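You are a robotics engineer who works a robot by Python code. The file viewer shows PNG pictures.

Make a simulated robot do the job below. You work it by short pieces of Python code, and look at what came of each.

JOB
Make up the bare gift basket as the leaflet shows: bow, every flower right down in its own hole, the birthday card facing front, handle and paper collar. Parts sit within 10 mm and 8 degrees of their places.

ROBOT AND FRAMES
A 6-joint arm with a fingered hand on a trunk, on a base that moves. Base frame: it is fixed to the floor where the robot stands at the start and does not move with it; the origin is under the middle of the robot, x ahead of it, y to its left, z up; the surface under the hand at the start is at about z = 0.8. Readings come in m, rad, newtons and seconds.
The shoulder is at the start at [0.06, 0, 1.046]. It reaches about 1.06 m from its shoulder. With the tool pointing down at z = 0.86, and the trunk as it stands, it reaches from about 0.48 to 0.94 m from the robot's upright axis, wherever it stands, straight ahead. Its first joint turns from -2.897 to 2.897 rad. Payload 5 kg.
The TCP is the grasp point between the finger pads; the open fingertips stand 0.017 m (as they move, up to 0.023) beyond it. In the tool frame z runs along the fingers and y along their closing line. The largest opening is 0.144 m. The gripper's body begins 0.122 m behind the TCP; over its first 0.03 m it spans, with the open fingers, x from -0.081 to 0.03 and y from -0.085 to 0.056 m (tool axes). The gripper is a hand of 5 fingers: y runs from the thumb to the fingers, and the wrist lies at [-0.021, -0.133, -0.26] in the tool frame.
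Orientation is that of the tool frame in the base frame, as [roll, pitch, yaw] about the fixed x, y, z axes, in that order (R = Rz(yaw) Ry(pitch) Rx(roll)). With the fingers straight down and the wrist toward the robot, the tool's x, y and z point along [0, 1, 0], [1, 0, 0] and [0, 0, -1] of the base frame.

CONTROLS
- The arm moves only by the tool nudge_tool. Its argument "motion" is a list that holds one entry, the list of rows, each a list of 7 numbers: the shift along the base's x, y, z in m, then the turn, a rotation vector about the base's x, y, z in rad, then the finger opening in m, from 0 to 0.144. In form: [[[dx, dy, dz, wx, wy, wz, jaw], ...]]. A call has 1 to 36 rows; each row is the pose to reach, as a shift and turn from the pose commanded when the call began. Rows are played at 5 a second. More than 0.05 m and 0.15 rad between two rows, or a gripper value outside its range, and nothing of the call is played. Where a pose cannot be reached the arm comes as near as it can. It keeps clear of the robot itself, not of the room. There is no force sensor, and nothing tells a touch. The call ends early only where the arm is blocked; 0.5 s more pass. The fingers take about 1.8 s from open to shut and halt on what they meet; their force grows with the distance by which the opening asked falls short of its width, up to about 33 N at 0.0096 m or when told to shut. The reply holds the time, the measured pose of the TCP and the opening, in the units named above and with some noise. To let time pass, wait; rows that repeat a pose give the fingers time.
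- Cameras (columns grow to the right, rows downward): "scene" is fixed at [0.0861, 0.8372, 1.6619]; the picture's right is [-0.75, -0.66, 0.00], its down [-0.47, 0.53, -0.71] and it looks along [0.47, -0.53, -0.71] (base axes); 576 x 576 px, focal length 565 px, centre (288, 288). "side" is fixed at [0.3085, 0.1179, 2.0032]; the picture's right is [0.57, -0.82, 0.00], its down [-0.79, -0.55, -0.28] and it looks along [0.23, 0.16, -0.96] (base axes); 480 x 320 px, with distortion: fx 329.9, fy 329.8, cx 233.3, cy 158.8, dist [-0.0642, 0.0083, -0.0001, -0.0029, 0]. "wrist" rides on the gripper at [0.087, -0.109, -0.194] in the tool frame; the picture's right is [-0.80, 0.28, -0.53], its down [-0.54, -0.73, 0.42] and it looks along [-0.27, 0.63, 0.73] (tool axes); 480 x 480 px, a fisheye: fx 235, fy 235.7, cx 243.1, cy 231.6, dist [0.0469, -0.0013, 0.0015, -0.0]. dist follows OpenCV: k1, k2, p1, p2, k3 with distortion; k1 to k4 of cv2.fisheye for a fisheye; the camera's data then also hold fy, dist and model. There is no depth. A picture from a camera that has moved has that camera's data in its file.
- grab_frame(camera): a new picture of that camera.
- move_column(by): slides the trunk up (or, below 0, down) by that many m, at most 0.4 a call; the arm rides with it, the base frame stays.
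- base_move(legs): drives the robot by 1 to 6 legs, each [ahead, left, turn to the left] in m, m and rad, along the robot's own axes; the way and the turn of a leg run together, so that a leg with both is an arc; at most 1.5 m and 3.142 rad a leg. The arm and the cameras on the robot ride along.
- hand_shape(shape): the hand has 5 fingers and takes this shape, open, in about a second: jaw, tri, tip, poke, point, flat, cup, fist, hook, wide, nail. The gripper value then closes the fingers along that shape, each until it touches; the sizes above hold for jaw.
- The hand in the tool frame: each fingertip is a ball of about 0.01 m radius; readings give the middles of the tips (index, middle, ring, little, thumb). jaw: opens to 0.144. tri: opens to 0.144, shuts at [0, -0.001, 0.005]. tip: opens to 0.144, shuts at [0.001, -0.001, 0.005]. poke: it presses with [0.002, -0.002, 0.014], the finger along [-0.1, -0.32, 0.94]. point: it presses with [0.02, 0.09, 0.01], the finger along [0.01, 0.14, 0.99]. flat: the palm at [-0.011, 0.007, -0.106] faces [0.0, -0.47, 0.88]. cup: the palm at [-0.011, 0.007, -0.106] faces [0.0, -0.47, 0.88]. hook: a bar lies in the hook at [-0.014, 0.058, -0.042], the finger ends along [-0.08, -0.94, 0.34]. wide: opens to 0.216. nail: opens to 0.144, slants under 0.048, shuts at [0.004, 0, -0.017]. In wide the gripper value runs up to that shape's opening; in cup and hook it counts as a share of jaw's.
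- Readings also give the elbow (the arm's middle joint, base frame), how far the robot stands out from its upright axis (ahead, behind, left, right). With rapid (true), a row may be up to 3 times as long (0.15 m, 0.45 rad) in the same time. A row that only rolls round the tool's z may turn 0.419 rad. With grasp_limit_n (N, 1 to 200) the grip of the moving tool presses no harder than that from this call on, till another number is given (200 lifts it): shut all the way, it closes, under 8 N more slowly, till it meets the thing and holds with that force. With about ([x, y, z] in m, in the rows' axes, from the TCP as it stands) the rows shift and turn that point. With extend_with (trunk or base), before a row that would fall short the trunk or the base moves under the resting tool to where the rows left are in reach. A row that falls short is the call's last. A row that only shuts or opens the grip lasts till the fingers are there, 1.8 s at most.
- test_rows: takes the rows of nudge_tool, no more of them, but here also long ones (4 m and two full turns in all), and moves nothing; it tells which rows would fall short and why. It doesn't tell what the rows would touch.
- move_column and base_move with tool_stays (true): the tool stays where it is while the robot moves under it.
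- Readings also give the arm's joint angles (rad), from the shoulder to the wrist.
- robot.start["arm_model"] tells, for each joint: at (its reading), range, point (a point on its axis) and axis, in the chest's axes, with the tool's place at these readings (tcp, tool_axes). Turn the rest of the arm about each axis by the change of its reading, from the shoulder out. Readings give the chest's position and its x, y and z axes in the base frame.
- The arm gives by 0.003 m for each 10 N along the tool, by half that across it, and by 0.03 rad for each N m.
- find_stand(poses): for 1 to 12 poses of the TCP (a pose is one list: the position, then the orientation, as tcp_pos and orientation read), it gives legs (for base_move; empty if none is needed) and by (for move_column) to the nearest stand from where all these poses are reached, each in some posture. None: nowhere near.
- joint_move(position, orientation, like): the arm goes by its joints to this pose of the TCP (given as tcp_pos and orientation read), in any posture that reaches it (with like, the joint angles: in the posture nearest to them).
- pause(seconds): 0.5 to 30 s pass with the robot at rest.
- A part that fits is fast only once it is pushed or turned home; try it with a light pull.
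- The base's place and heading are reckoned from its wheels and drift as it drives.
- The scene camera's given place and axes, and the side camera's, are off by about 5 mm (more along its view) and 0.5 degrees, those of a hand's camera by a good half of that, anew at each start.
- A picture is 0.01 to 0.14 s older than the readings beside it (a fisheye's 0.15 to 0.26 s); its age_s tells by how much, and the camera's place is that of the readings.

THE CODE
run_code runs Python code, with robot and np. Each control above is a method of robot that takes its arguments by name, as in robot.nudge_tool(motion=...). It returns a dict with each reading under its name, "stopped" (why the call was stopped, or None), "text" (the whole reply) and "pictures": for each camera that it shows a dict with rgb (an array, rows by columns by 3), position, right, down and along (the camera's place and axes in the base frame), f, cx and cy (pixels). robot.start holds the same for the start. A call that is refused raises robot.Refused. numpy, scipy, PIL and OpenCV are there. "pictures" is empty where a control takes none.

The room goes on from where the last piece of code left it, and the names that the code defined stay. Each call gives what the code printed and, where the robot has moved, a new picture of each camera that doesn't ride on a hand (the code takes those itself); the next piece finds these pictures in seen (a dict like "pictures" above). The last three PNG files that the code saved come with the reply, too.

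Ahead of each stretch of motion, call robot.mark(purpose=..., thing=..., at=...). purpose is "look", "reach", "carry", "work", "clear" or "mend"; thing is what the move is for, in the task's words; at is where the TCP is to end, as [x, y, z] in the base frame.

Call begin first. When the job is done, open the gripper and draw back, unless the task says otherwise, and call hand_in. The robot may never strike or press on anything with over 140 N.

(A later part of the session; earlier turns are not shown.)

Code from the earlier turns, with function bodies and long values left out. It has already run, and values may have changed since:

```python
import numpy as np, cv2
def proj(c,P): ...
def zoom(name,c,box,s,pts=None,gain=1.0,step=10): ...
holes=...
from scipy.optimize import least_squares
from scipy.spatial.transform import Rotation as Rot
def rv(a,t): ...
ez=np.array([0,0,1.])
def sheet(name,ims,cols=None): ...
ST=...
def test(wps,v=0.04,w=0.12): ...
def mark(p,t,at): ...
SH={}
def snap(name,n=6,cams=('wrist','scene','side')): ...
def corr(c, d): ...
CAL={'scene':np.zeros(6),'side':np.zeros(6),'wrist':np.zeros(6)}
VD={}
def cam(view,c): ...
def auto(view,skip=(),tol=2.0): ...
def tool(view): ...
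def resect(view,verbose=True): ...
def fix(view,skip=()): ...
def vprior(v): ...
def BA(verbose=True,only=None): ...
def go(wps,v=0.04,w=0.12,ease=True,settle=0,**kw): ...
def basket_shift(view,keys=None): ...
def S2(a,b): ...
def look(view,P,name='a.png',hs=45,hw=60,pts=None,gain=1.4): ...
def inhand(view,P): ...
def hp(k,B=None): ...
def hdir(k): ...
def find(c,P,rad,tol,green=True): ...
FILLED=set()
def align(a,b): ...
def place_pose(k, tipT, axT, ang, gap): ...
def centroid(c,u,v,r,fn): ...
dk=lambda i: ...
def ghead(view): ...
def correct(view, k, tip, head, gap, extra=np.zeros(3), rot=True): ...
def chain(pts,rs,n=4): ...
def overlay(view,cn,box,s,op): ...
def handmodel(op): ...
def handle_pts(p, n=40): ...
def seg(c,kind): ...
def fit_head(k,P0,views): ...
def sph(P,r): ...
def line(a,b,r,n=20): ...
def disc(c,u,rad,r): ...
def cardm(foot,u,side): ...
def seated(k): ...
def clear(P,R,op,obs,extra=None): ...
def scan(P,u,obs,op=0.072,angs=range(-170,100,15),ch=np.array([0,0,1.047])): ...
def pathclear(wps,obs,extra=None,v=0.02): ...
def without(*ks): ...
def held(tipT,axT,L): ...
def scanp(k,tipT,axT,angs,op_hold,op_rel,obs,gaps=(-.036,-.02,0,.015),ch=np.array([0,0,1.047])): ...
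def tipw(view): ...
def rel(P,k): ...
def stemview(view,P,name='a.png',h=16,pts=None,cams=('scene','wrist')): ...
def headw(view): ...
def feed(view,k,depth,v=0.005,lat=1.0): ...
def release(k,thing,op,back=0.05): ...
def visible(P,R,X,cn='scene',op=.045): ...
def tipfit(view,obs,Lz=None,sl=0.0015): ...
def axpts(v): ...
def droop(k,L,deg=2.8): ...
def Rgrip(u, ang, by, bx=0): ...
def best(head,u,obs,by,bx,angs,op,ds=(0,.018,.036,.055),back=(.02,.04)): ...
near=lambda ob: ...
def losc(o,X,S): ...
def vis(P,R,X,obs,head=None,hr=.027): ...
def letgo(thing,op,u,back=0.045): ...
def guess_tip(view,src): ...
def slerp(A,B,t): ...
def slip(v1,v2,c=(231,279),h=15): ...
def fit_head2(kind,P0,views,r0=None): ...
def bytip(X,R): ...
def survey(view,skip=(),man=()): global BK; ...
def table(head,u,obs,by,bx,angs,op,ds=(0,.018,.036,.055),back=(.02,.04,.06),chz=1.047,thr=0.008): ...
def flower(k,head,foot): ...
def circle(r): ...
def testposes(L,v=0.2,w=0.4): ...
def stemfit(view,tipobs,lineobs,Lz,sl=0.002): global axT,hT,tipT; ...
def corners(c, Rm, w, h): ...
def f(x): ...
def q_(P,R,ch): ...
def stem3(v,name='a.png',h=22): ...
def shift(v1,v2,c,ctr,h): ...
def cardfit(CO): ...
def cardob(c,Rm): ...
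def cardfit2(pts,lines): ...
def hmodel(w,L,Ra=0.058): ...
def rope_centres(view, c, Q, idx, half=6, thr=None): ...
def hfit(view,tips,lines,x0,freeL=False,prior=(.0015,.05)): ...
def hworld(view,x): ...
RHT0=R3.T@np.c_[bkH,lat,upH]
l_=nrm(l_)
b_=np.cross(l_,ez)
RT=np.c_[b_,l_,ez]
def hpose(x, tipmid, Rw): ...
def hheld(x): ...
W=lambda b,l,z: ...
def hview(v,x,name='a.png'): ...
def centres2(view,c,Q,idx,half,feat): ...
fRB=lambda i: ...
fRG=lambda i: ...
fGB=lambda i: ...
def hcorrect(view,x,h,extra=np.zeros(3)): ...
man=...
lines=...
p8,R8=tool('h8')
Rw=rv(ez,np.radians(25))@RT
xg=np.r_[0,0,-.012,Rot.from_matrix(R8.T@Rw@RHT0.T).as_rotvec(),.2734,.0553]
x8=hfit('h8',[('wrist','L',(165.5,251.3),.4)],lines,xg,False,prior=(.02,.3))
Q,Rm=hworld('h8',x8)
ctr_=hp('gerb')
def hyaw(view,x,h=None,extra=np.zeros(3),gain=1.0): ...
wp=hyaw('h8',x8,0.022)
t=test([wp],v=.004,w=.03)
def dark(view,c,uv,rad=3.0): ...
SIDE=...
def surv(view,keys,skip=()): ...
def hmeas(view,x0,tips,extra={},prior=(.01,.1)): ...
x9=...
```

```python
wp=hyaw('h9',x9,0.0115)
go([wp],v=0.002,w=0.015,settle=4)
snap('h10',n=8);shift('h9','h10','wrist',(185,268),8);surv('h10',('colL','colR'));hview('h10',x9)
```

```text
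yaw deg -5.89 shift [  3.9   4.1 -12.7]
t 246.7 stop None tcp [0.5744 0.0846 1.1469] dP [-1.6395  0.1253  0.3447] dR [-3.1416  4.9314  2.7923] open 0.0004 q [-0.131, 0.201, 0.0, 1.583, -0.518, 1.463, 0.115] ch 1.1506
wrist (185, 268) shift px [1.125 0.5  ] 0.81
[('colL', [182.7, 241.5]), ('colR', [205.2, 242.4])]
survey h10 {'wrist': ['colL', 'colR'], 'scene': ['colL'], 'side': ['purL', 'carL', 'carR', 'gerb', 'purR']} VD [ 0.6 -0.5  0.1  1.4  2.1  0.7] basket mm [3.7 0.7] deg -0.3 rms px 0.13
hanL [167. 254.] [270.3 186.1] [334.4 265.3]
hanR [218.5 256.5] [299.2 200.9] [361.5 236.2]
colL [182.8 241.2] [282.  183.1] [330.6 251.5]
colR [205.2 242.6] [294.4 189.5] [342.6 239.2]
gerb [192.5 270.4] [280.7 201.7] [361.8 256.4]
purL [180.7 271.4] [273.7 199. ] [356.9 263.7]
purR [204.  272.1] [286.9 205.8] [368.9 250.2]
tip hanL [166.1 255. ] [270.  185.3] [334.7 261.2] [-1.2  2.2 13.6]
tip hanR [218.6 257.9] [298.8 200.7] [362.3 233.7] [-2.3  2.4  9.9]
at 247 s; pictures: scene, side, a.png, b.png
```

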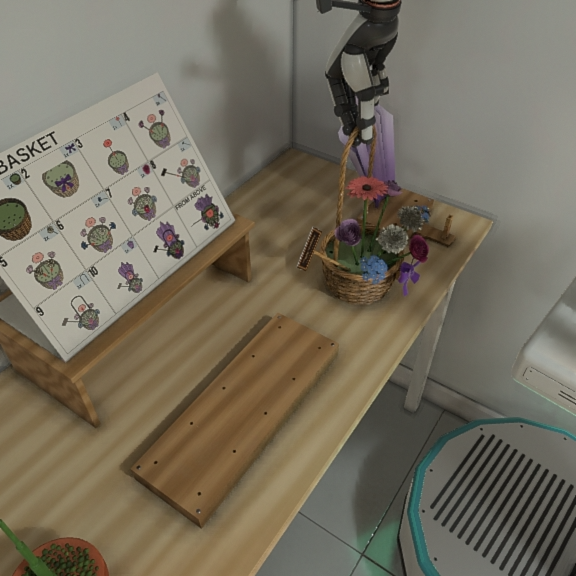

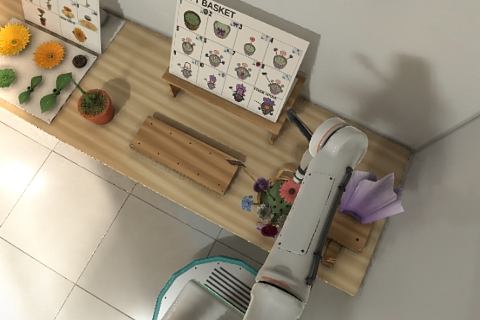

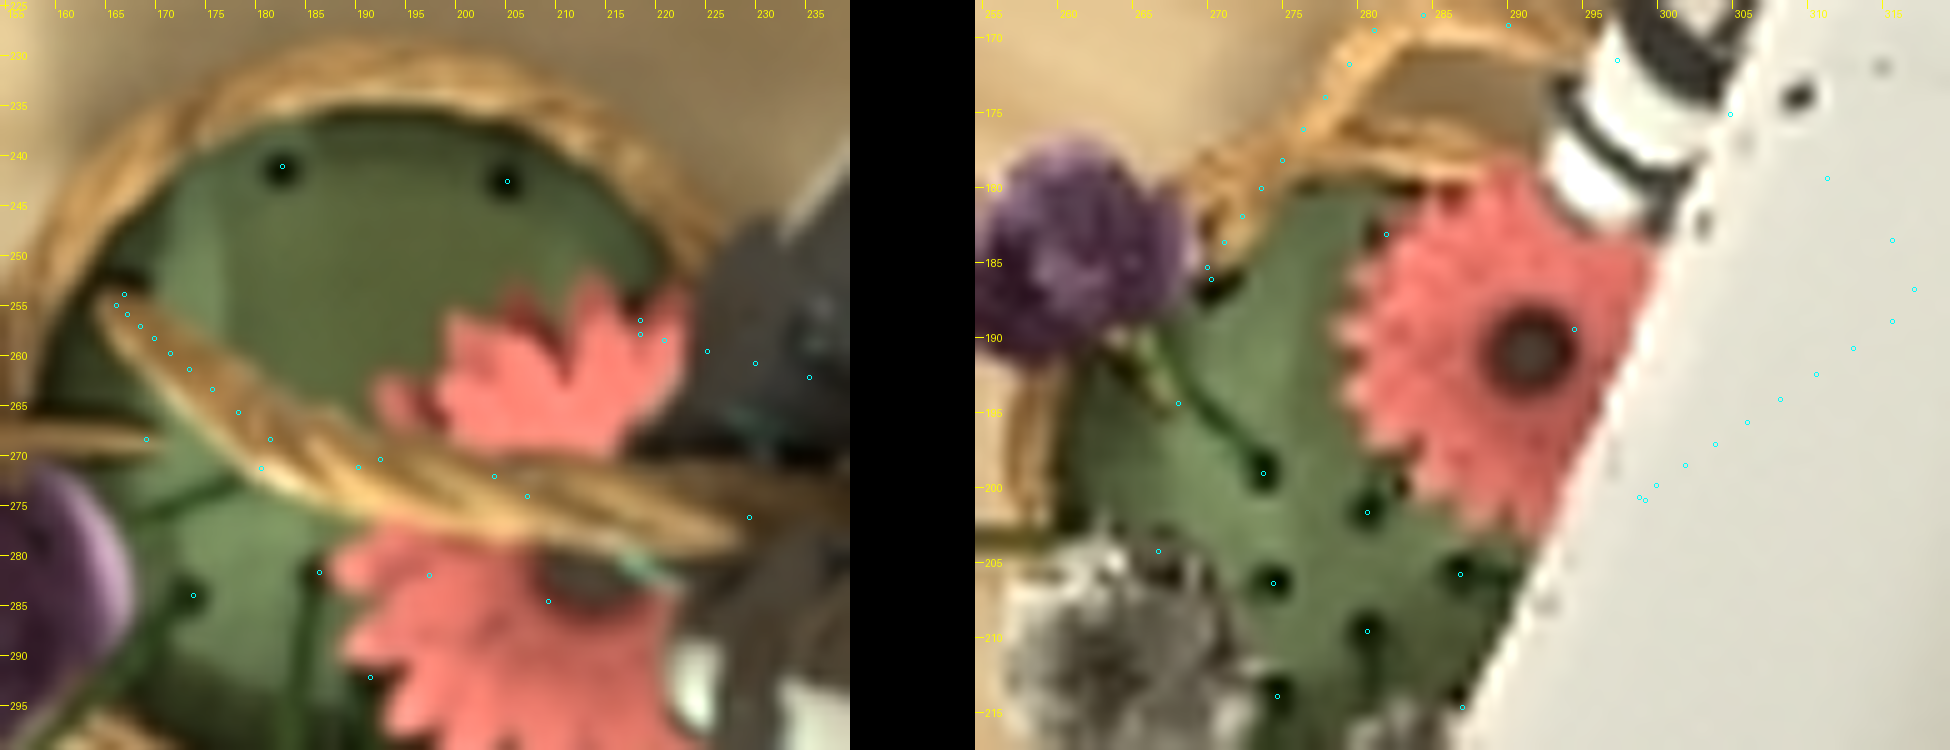

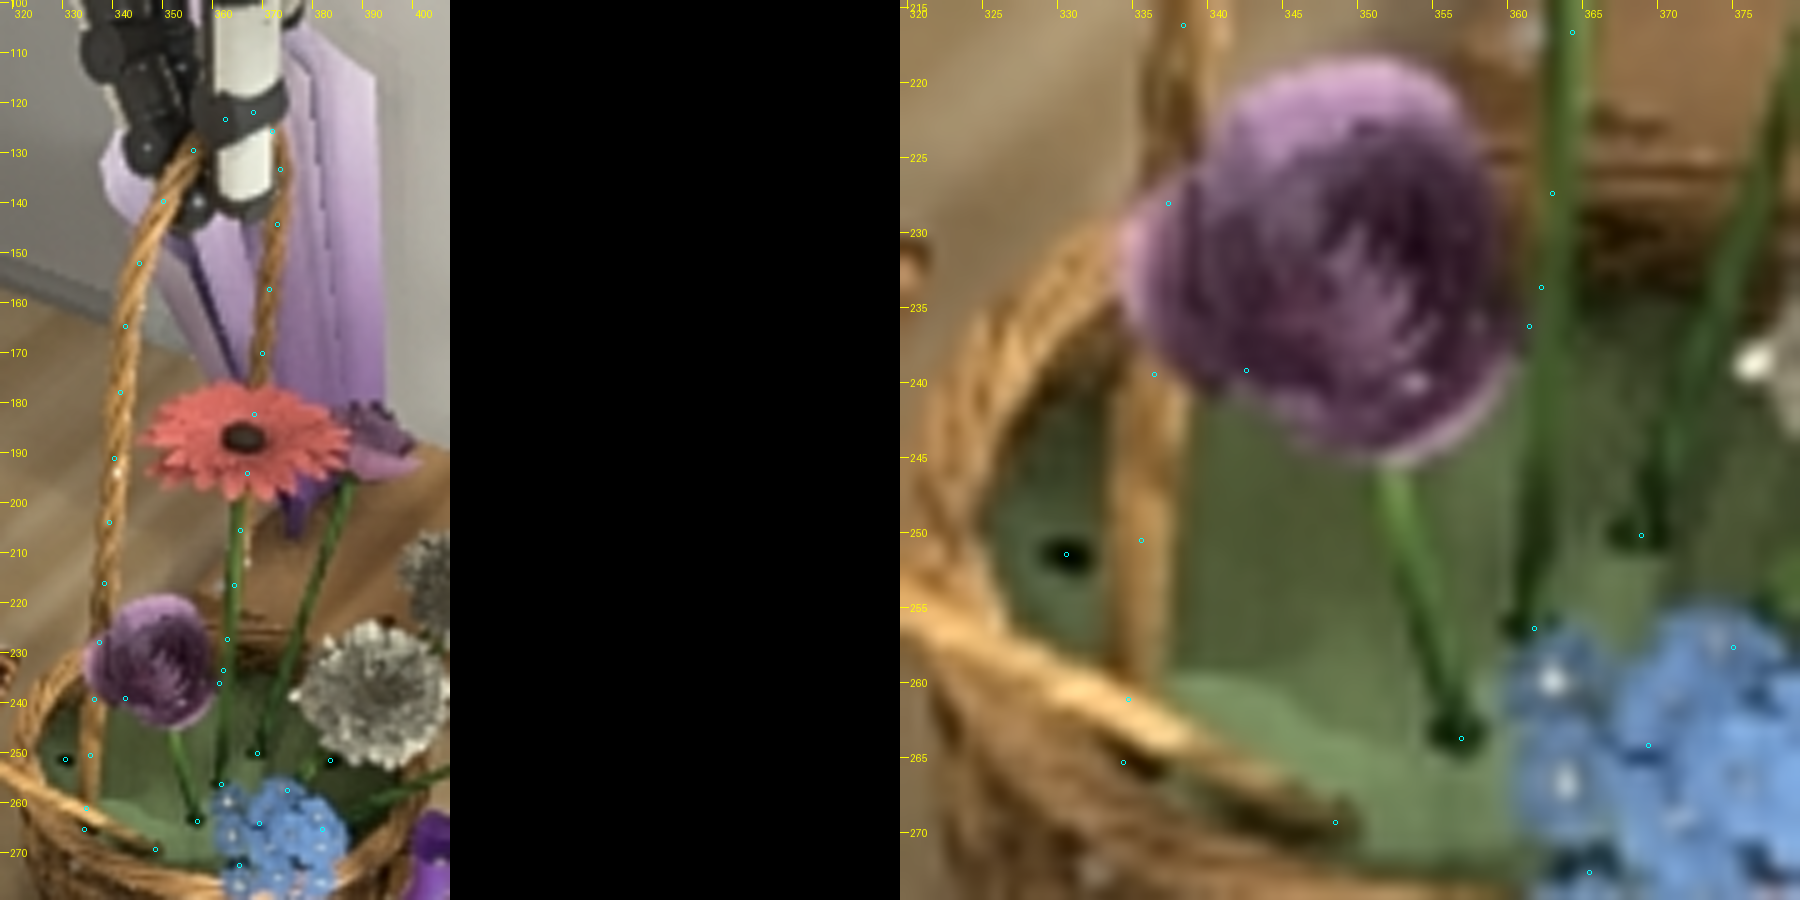

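```python
BK=np.array([.0037,.0007,np.radians(-.7)])
def resect(view,obs,sp=.0008,sr=.002):
    f=lambda x:np.concatenate([x/np.array([sp]*3+[sr]*3)]+[(proj(corr(SH[view]['wrist'],CAL['wrist']+x),X_)-np.array(q))/.25 for X_,q in obs])
    s=least_squares(f,np.zeros(6),x_scale=.001,loss='soft_l1',f_scale=2);VD[view]=s.x;print('VD',(s.x*1000).round(1),'res px',(s.fun[6:]*.25).round(2))
resect('h10',[(hp('colL'),(182.7,241.5)),(hp('colR'),(205.2,242.4)),(hp('bluL'),(173.3,284.2))])
x10=hmeas('h10',x9,[('wrist','L',(165.9,255.3),.4)],{'scene':[(373.0,145),(370.6,168),(366.0,205)],'side':[(287,169.6),(293,170.3),(279.5,171.8),(271.5,183)]},prior=(.002,.02))
hview('h10',x10)
```

```text
VD [ 0.7 -0.5  0.4  1.7  2.8  0.5] res px [ 0.03 -0.33 -0.03  0.41  0.15 -0.16]
x [-0.0013  0.0008 -0.0155  0.0487 -0.1977 -0.4501  0.2734  0.0553] res [-0.1 -0.2  0.5 -0.   0.  -0.1  0.   0.  -0.1  0.2  0.6 -0.4 -0.2  1.4 -0.3 -0.1 -0.3]
x [-0.0007  0.0015 -0.0156  0.0495 -0.197  -0.4464  0.2734  0.0553] res [ 0.3  0.4 -0.   0.   0.   0.2 -0.  -0.   0.1 -0.8  0.2  0.1 -0.2  0.  -0.6 -0.7 -0.5  0.1 -0.2 -0.4  0.1 -0.3  0.6  0.8  0.4  0.4 -0.2 -1.1 -0.7  0.6 -1.7
 -2.4  1.6  2.5 -2.4  2.2  0.5  0.1 -0.3]
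x [-0.0005  0.0015 -0.0155  0.0496 -0.1971 -0.4451  0.2734  0.0553] res [ 0.1 -0.   0.1  0.  -0.   0.1 -0.   0.   0.1 -0.9  0.3 -0.2 -0.1  0.  -0.5 -0.4 -0.6 -0.  -0.2 -0.6  0.1 -0.3  0.6  0.7  0.4  0.5 -0.2 -1.1 -0.7  0.6 -1.2
 -2.6  2.4  2.5 -2.4  2.3  0.5  0.2 -0.3]
tilt/yaw [ 1.6  0.7 -0.1]
hanL [166.8 253.9] [270.4 186. ] [334.3 265.2]
hanR [218.4 256.8] [299.2 201. ] [361.7 236.3]
colL [182.7 241.2] [282.1 183.1] [330.7 251.3]
colR [205.2 242.8] [294.5 189.6] [342.8 239.1]
gerb [192.3 270.6] [280.7 201.7] [361.8 256.4]
purL [180.4 271.4] [273.8 199. ] [356.8 263.7]
purR [203.7 272.3] [286.9 205.9] [369.  250.3]
tip hanL [165.9 254.9] [270.  185.3] [334.6 261.5] [-1.4  2.3 12.4]
tip hanR [218.3 258. ] [298.8 200.7] [362.3 234. ] [-1.8  2.5  8.8]
at 247 s; pictures: a.png, b.png
```

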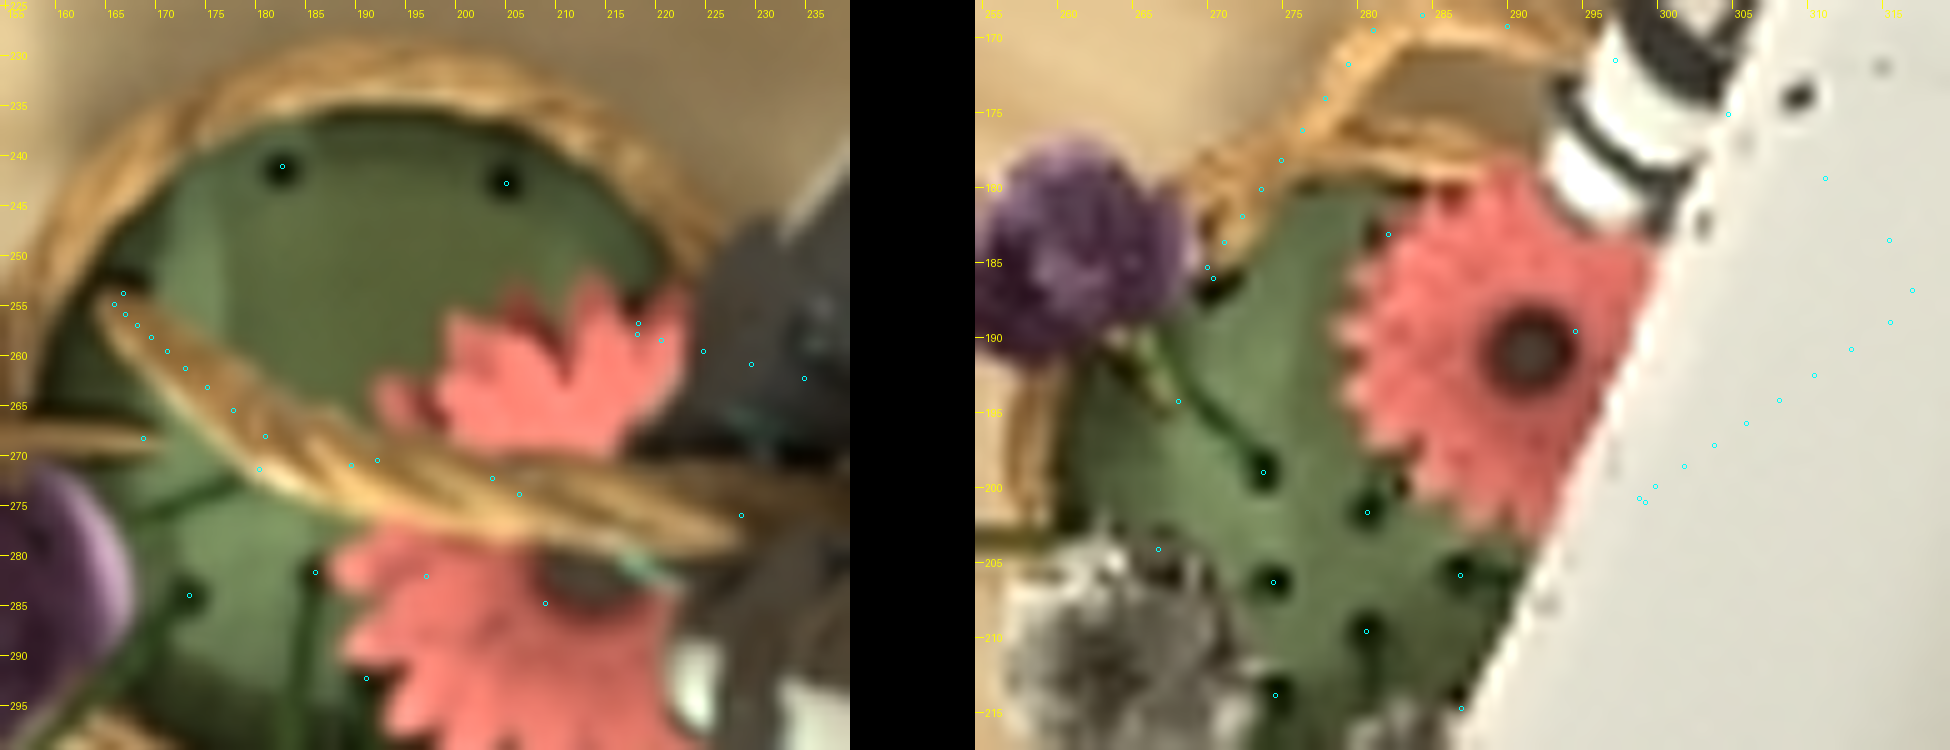

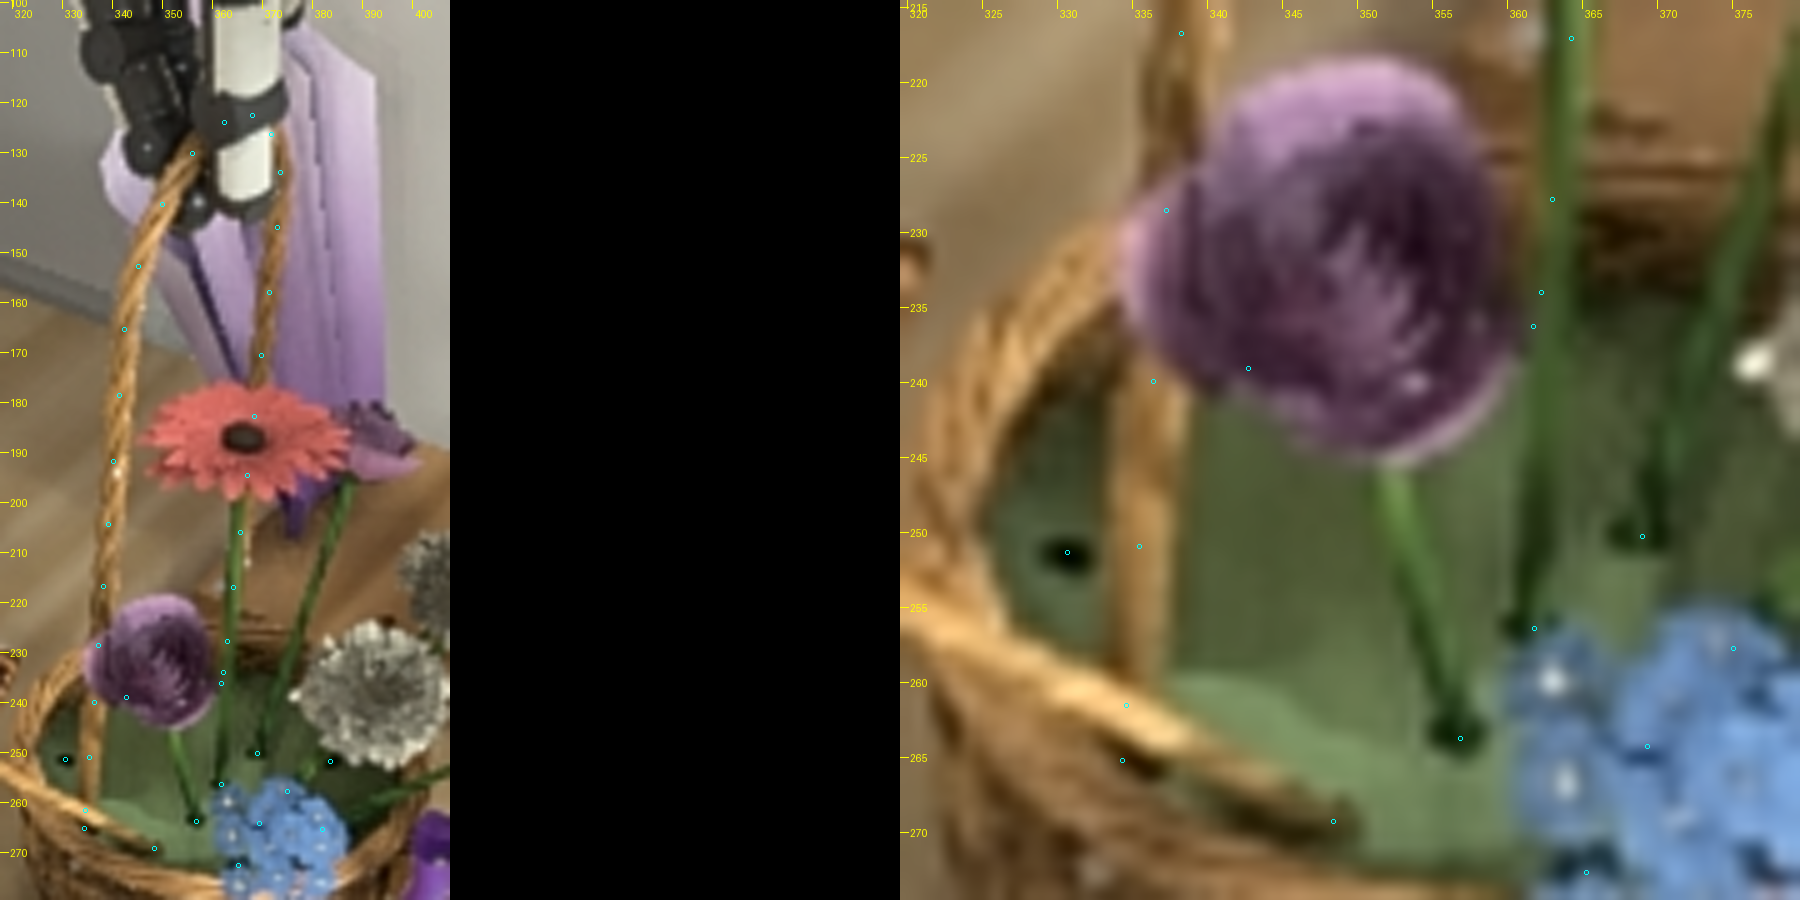

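```python
c0=ST['cP'].copy();d=b_*0.0018-l_*0.0024
go([(c0+d+[0,0,-.001],None,None)],v=0.001,ease=False,settle=2)
snap('h11',n=6);resect('h11',[(hp(a),dark('h11','wrist',proj(cam('h11','wrist'),hp(a)))) for a in('colL','colR')]);shift('h10','h11','wrist',(172,260),6)
Q,Rm=hworld('h11',x10);e=np.array([(Q[0]-hp('hanL'))@RT,(Q[-1]-hp('hanR'))@RT]);print((e*1000).round(1))
if abs(e[:,:2]).max()<0.0016:
    go([(ST['cP']+[0,0,-.016],None,None)],v=0.002,ease=False,settle=2)
    snap('h12',n=6);VD['h12']=VD['h11'];shift('h11','h12','wrist',(200,272),8);hview('h12',x10)
else: hview('h11',x10)
```

```text
t 248.0 stop None tcp [0.5764 0.0834 1.1463] dP [-1.6856  1.1193  0.7447] dR [-3.1416  4.9314  2.7923] open 0.0004 q [-0.126, 0.206, 0.0, 1.578, -0.517, 1.461, 0.11] ch 1.1506
VD [ 0.4 -0.   0.  -0.   1.4  0.2] res px [-0.03 -0.22  0.13  0.21]
wrist (172, 260) shift px [-0.5  -0.75] 0.9
[[ 1.  -0.5 11.9]
 [ 0.6 -0.3  8.2]]
t 250.1 stop None tcp [0.5753 0.0834 1.1304] dP [-2.7856  1.1193  0.8447] dR [ 1.3255  5.3013 -1.2341] open 0.0004 q [-0.126, 0.211, 0.0, 1.609, -0.501, 1.415, 0.129] ch 1.1506
wrist (200, 272) shift px [1.25  0.375] 0.91
hanL [165.5 254.6] [270.4 186. ] [334.3 265.2]
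hanR [218.8 257.7] [299.2 201. ] [361.7 236.3]
colL [182.  241.5] [282.1 183.1] [330.7 251.3]
colR [205.2 243.2] [294.5 189.6] [342.8 239.1]
gerb [191.8 271.9] [280.7 201.7] [361.8 256.4]
purL [179.5 272.7] [273.8 199. ] [356.8 263.7]
purR [203.6 273.7] [286.9 205.9] [369.  250.3]
tip hanL [165.9 254.9] [270.4 186.6] [334.9 266.2] [-0.9 -1.  -3.2]
tip hanR [218.3 258. ] [298.9 201.7] [362.1 238.7] [-1.1 -0.8 -6.9]
at 250 s; pictures: scene, side, a.png, b.png
```

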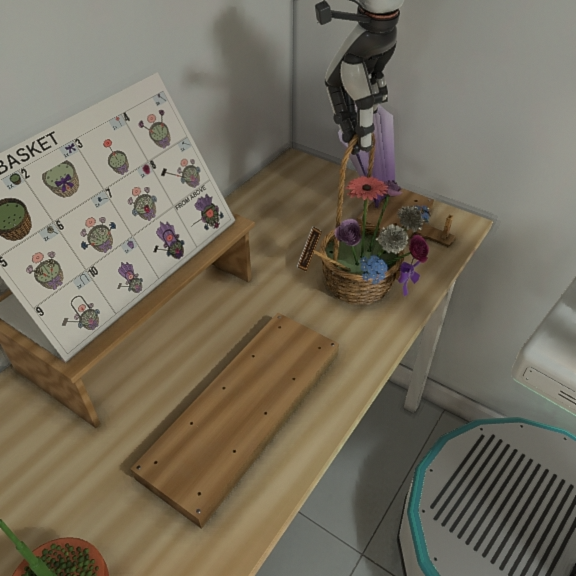

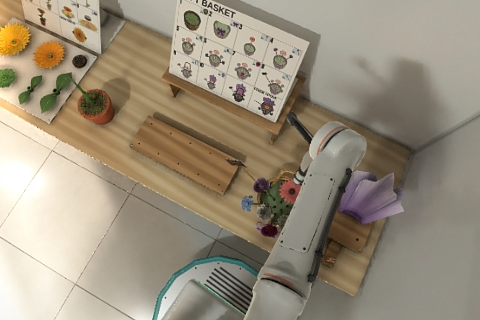

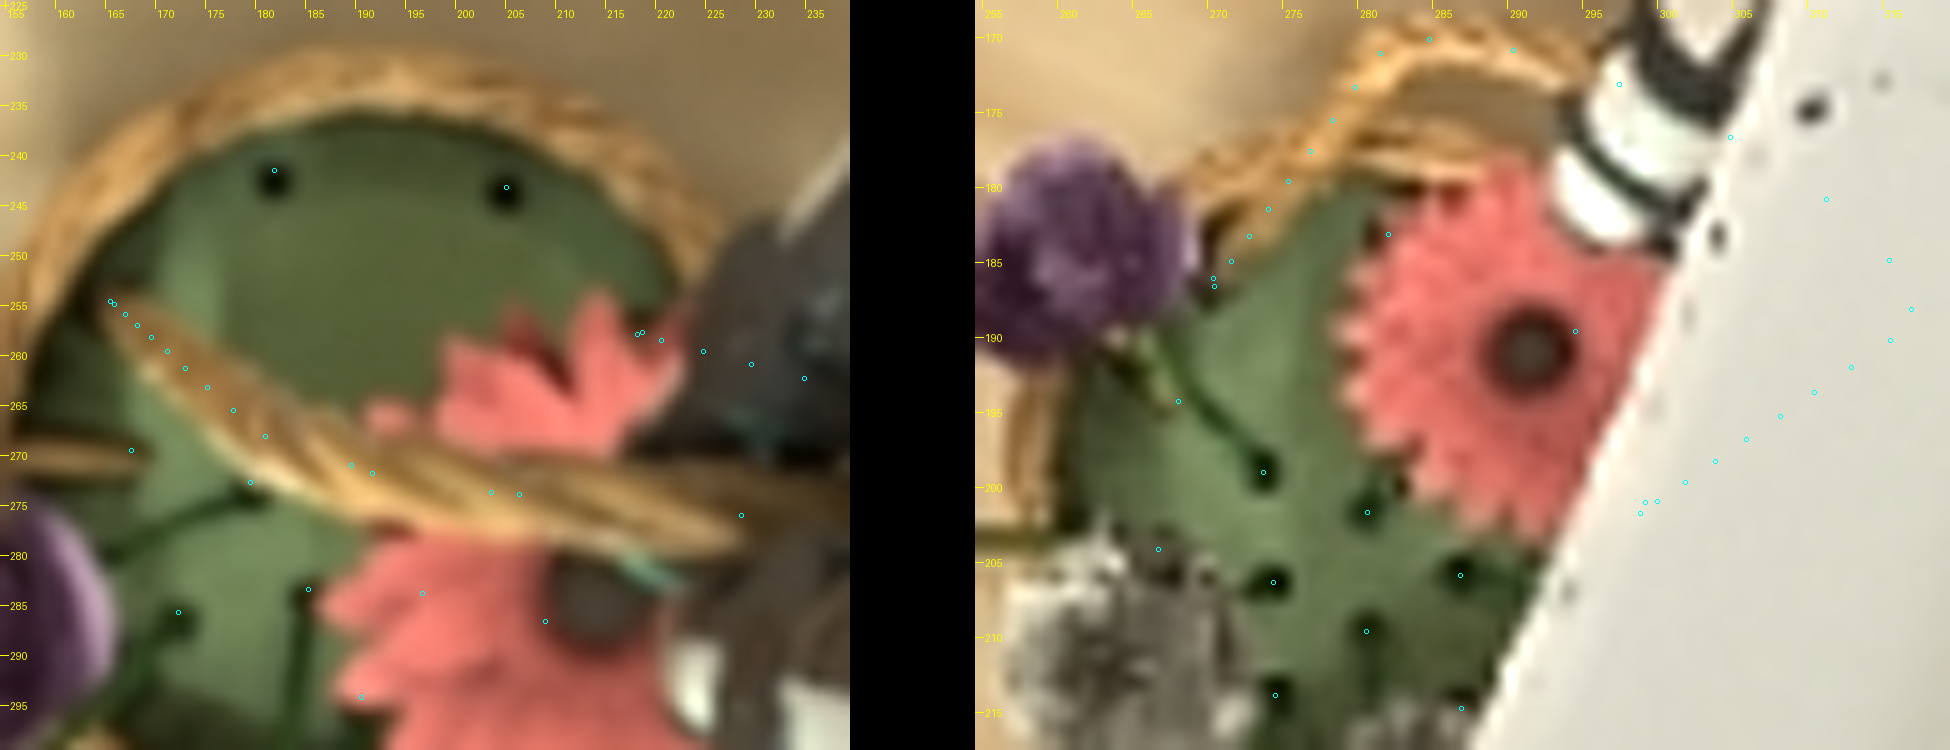

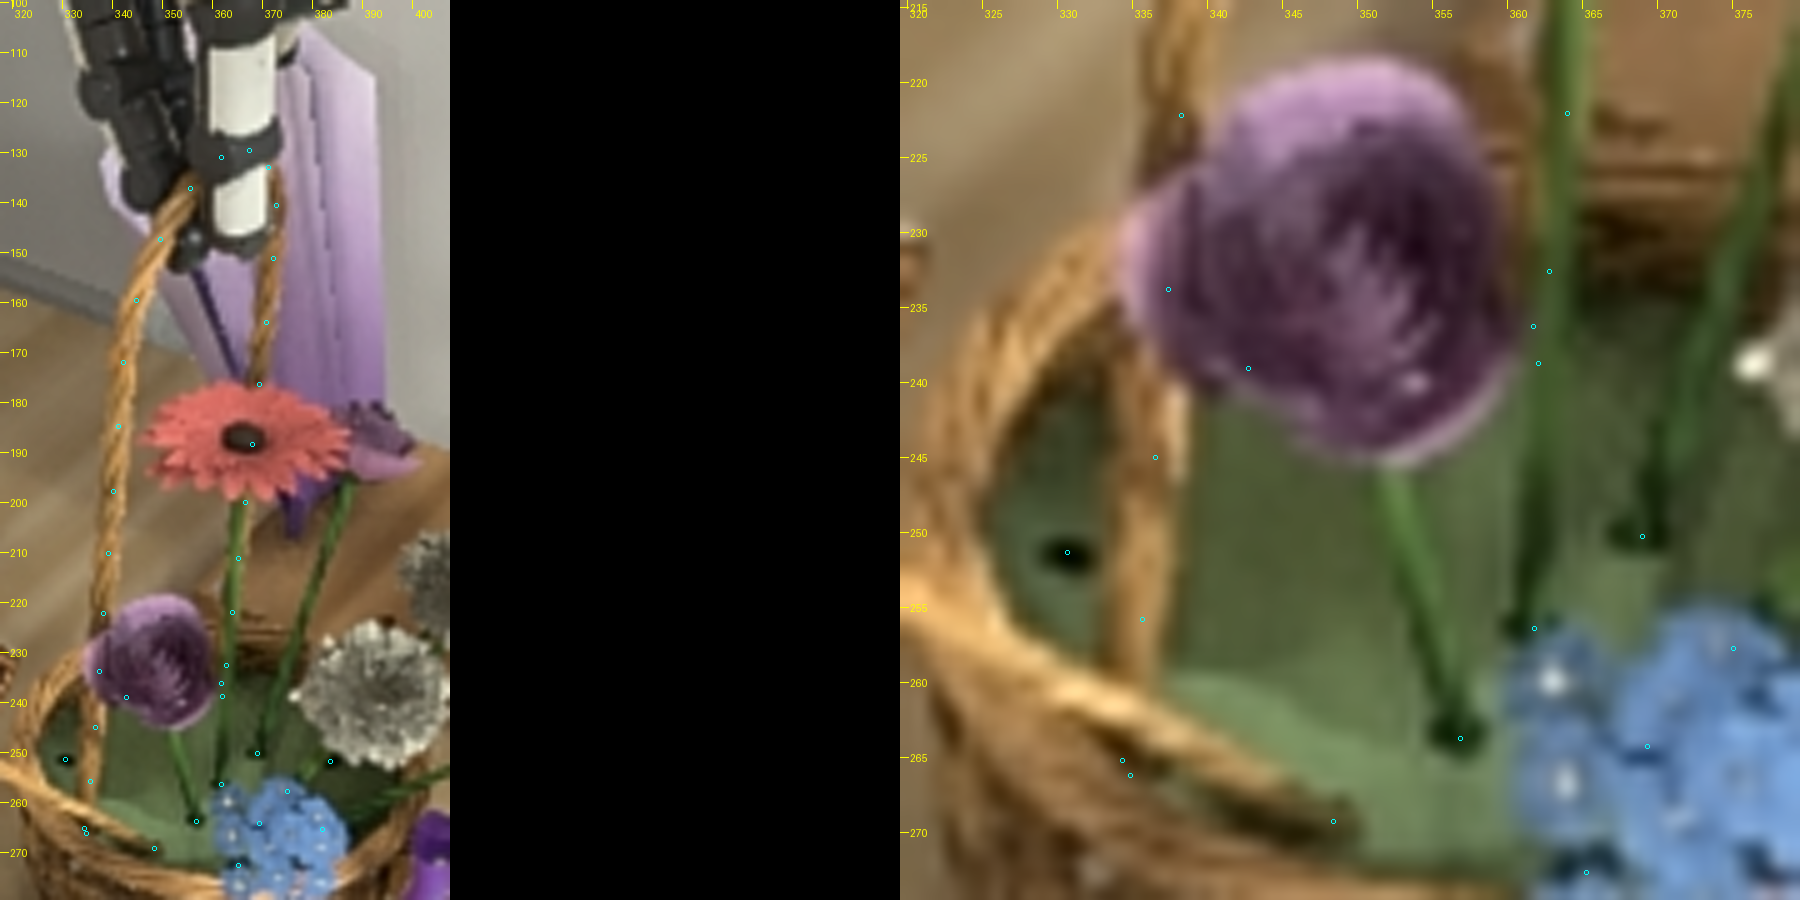

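```python
mark('carry','handle',ST['cP']+l_*.006+[0,0,-.029])
go([(ST['cP']+l_*0.006-b_*0.001+[0,0,-.029],None,None)],v=0.004,ease=False,settle=2)
snap('h13',n=8);resect('h13',[(hp(a),dark('h13','wrist',proj(cam('h13','wrist'),hp(a)))) for a in('colL','colR')]);shift('h12','h13','wrist',(215,274),8)
x13=hmeas('h13',x10,[],{},prior=(.004,.03));hview('h13',x13);print(x13-x10)
```

```text
t 252.2 stop None tcp [0.5745 0.089  1.1016] dP [-1.9503  0.8604  1.0447] dR [-0.5363  6.0466  0.7605] open 0.0004 q [-0.138, 0.227, 0.0, 1.663, -0.476, 1.332, 0.18] ch 1.1506
VD [ 0.  -0.8 -0.   2.1  0.1  0.7] res px [-0.07 -0.33  0.08  0.16]
wrist (215, 274) shift px [ 1.5  -0.75] 0.72
x [-0.0005  0.0015 -0.0155  0.0496 -0.1971 -0.4451  0.2734  0.0553] res [0. 0. 0. 0. 0. 0. 0. 0.]
x [-0.      0.0006 -0.0213  0.0501 -0.2058 -0.4432  0.2734  0.0553] res [ 0.1 -0.2 -1.5  0.  -0.3  0.1  0.  -0.1  0.1  0.6 -0.  -0.4 -0.2  0.2 -0.6 -0.5  0.3  0.3 -0.2  0.6 -0.5  0.3]
x [ 0.0004 -0.0008 -0.0246  0.0525 -0.2094 -0.442   0.2734  0.0553] res [ 0.1 -0.4 -0.8  0.1 -0.1  0.   0.  -0.   0.8 -0.1  0.1 -0.5 -0.4  0.  -0.4  0.6 -0.1  0.5 -0.5  0.3]
tilt/yaw [1.  1.1 0.1]
hanL [169.5 256.7] [270.4 186. ] [334.3 265.2]
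hanR [226.  259.8] [299.2 201. ] [361.7 236.3]
colL [187.  242.7] [282.1 183.1] [330.7 251.3]
colR [211.6 244.4] [294.5 189.6] [342.8 239.1]
gerb [197.5 274.9] [280.7 201.7] [361.8 256.4]
purL [184.5 275.9] [273.8 199. ] [356.8 263.7]
purR [210.  276.8] [286.9 205.9] [369.  250.3]
tip hanL [167.7 255. ] [269.2 187. ] [332.7 275. ] [  0.9   2.1 -26.3]
tip hanR [220.9 258. ] [297.1 201.8] [359.6 246.9] [  0.9   2.3 -28.8]
[ 0.0009 -0.0024 -0.0091  0.003  -0.0123  0.0031  0.     -0.    ]
at 252 s; pictures: scene, side, a.png, b.png
```

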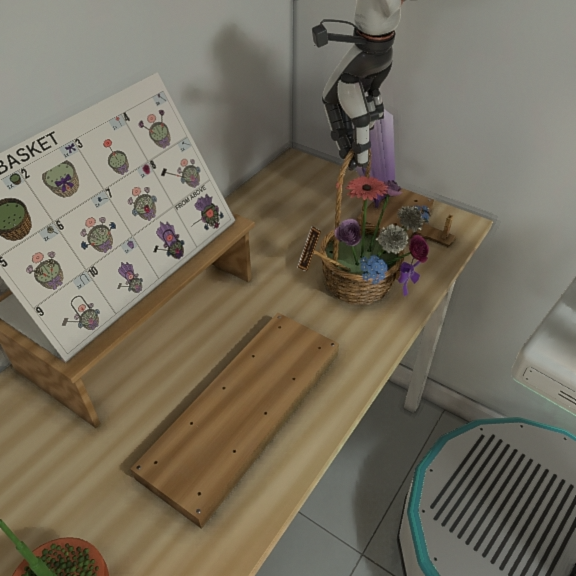

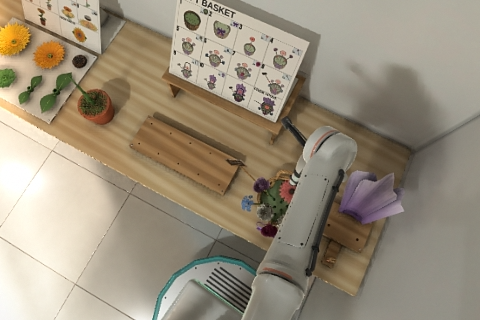

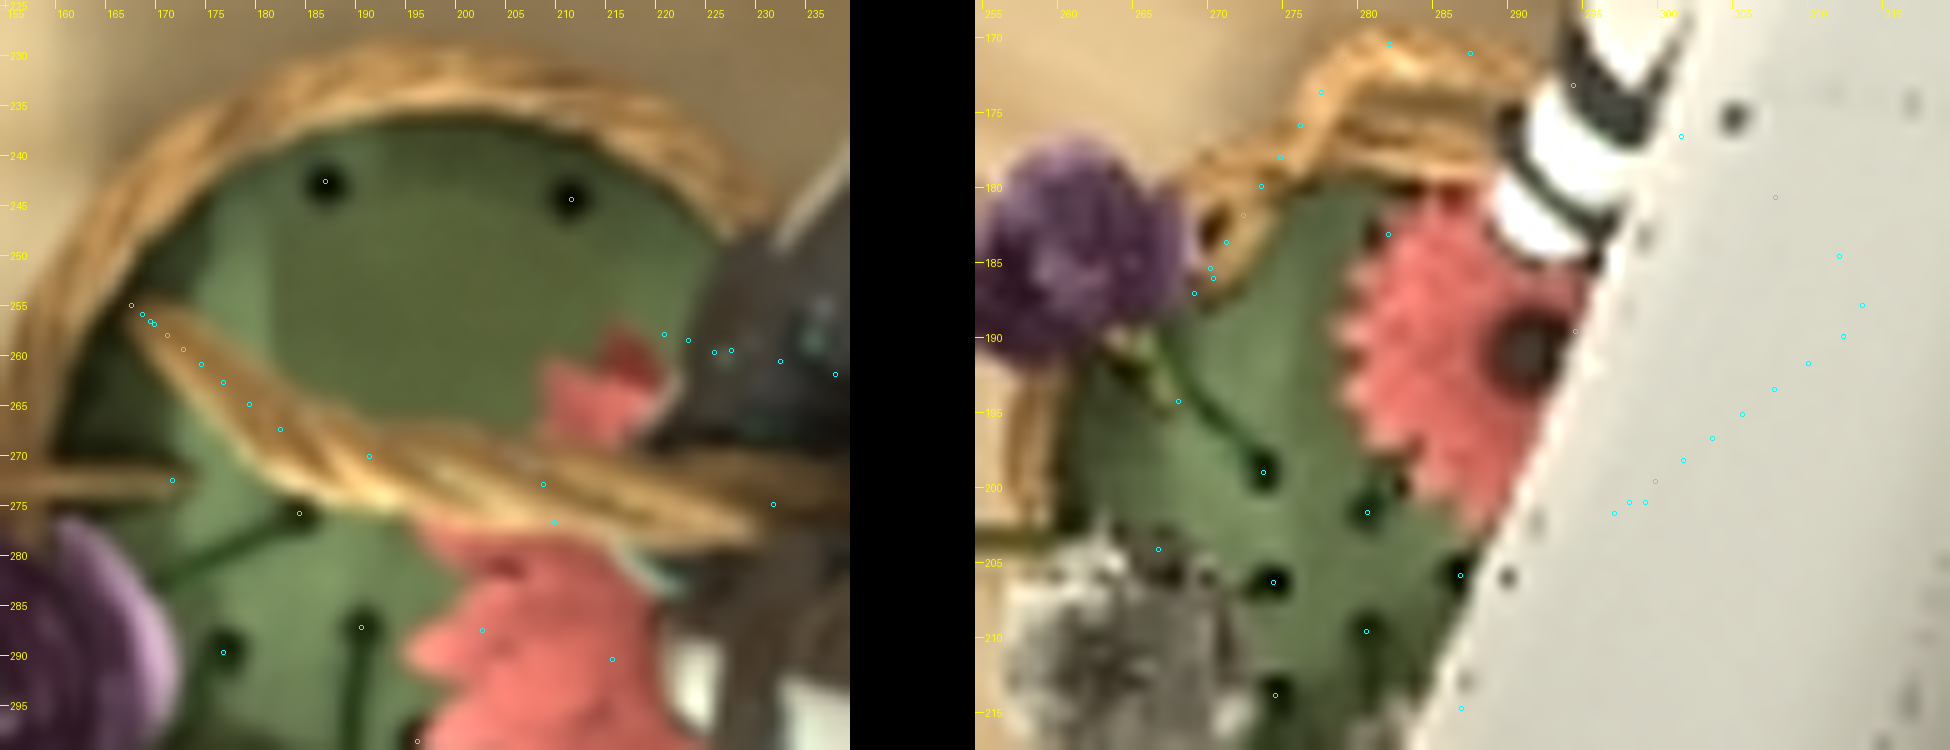

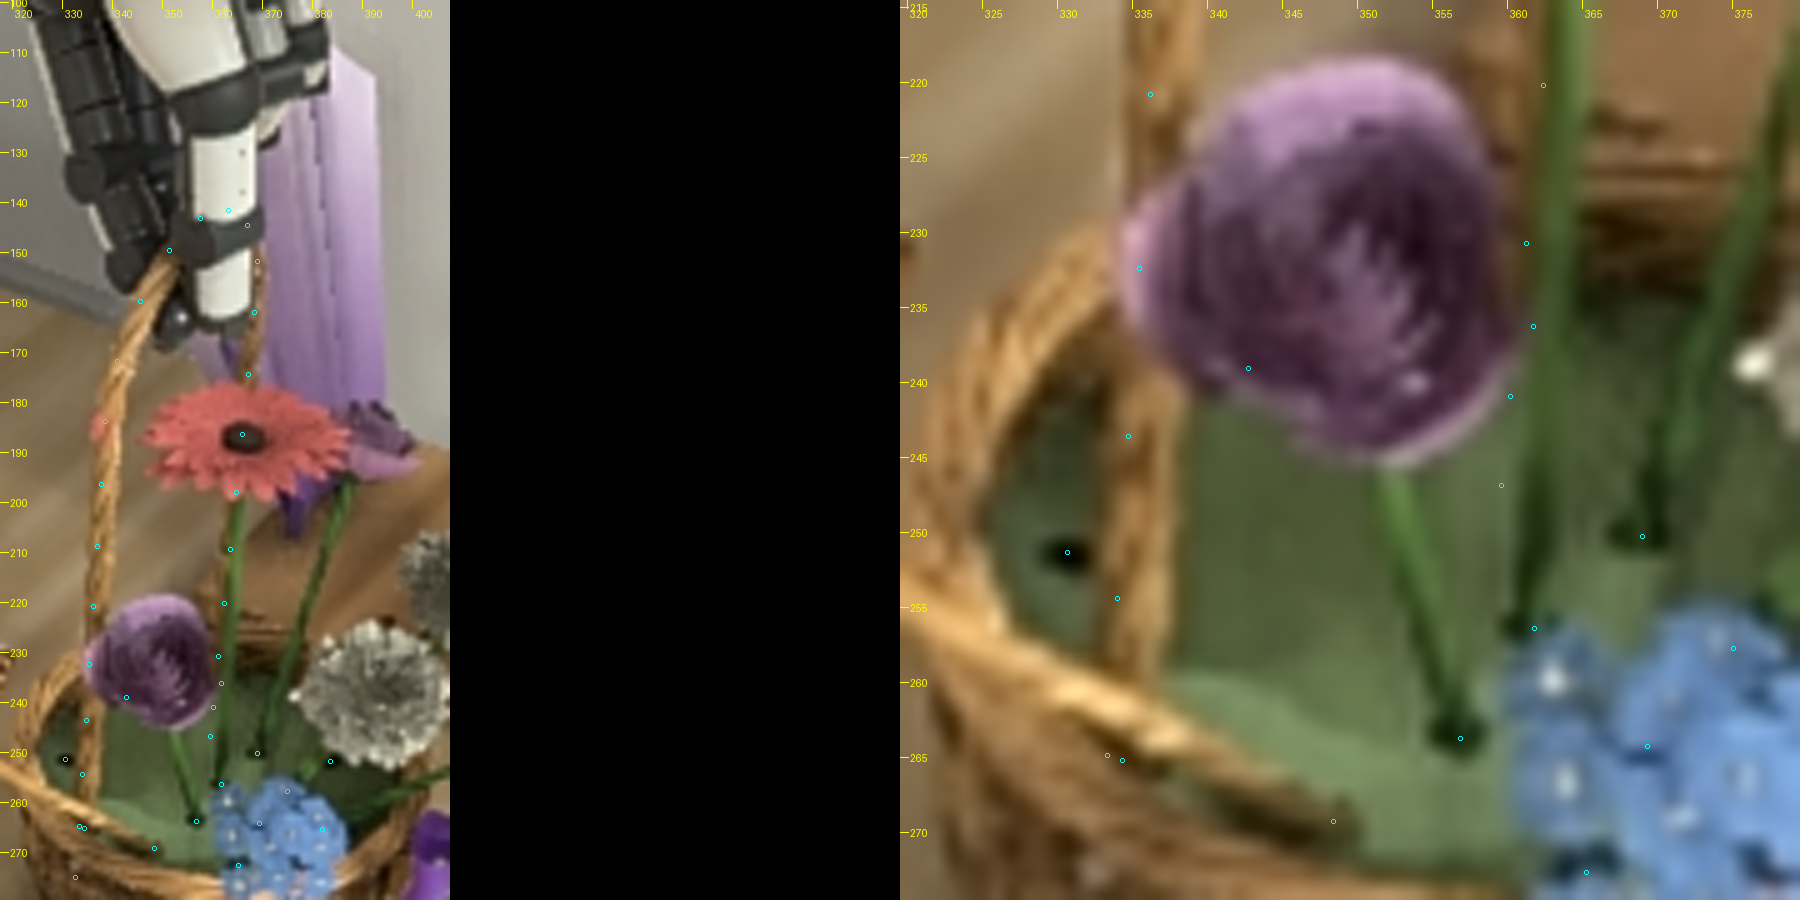

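```python
FILLED.update(('hanL','hanR'))
ims=[zoom(None,cam('h1','wrist'),(175,140,305,270),7,None,1.25,10),zoom(None,cam('h4','wrist'),(175,130,305,260),7,None,1.25,10)];sheet('a.png',ims)
ims=[zoom(None,cam('0','wrist'),(155,125,285,265),7,None,1.2,10),zoom(None,cam('h13','wrist'),(290,90,470,290),5,None,1.2,20)];sheet('b.png',ims)
ims=[zoom(None,cam('bow1','wrist'),(0,15,140,265),4,None,1.2,20),zoom(None,cam('bow5','wrist'),(115,0,215,160),6,None,1.2,10),zoom(None,cam('r10','wrist'),(0,0,480,480),1,None,1.2,40)];sheet('c.png',ims)
```

```text
at 252 s; pictures: a.png, b.png, c.png
```

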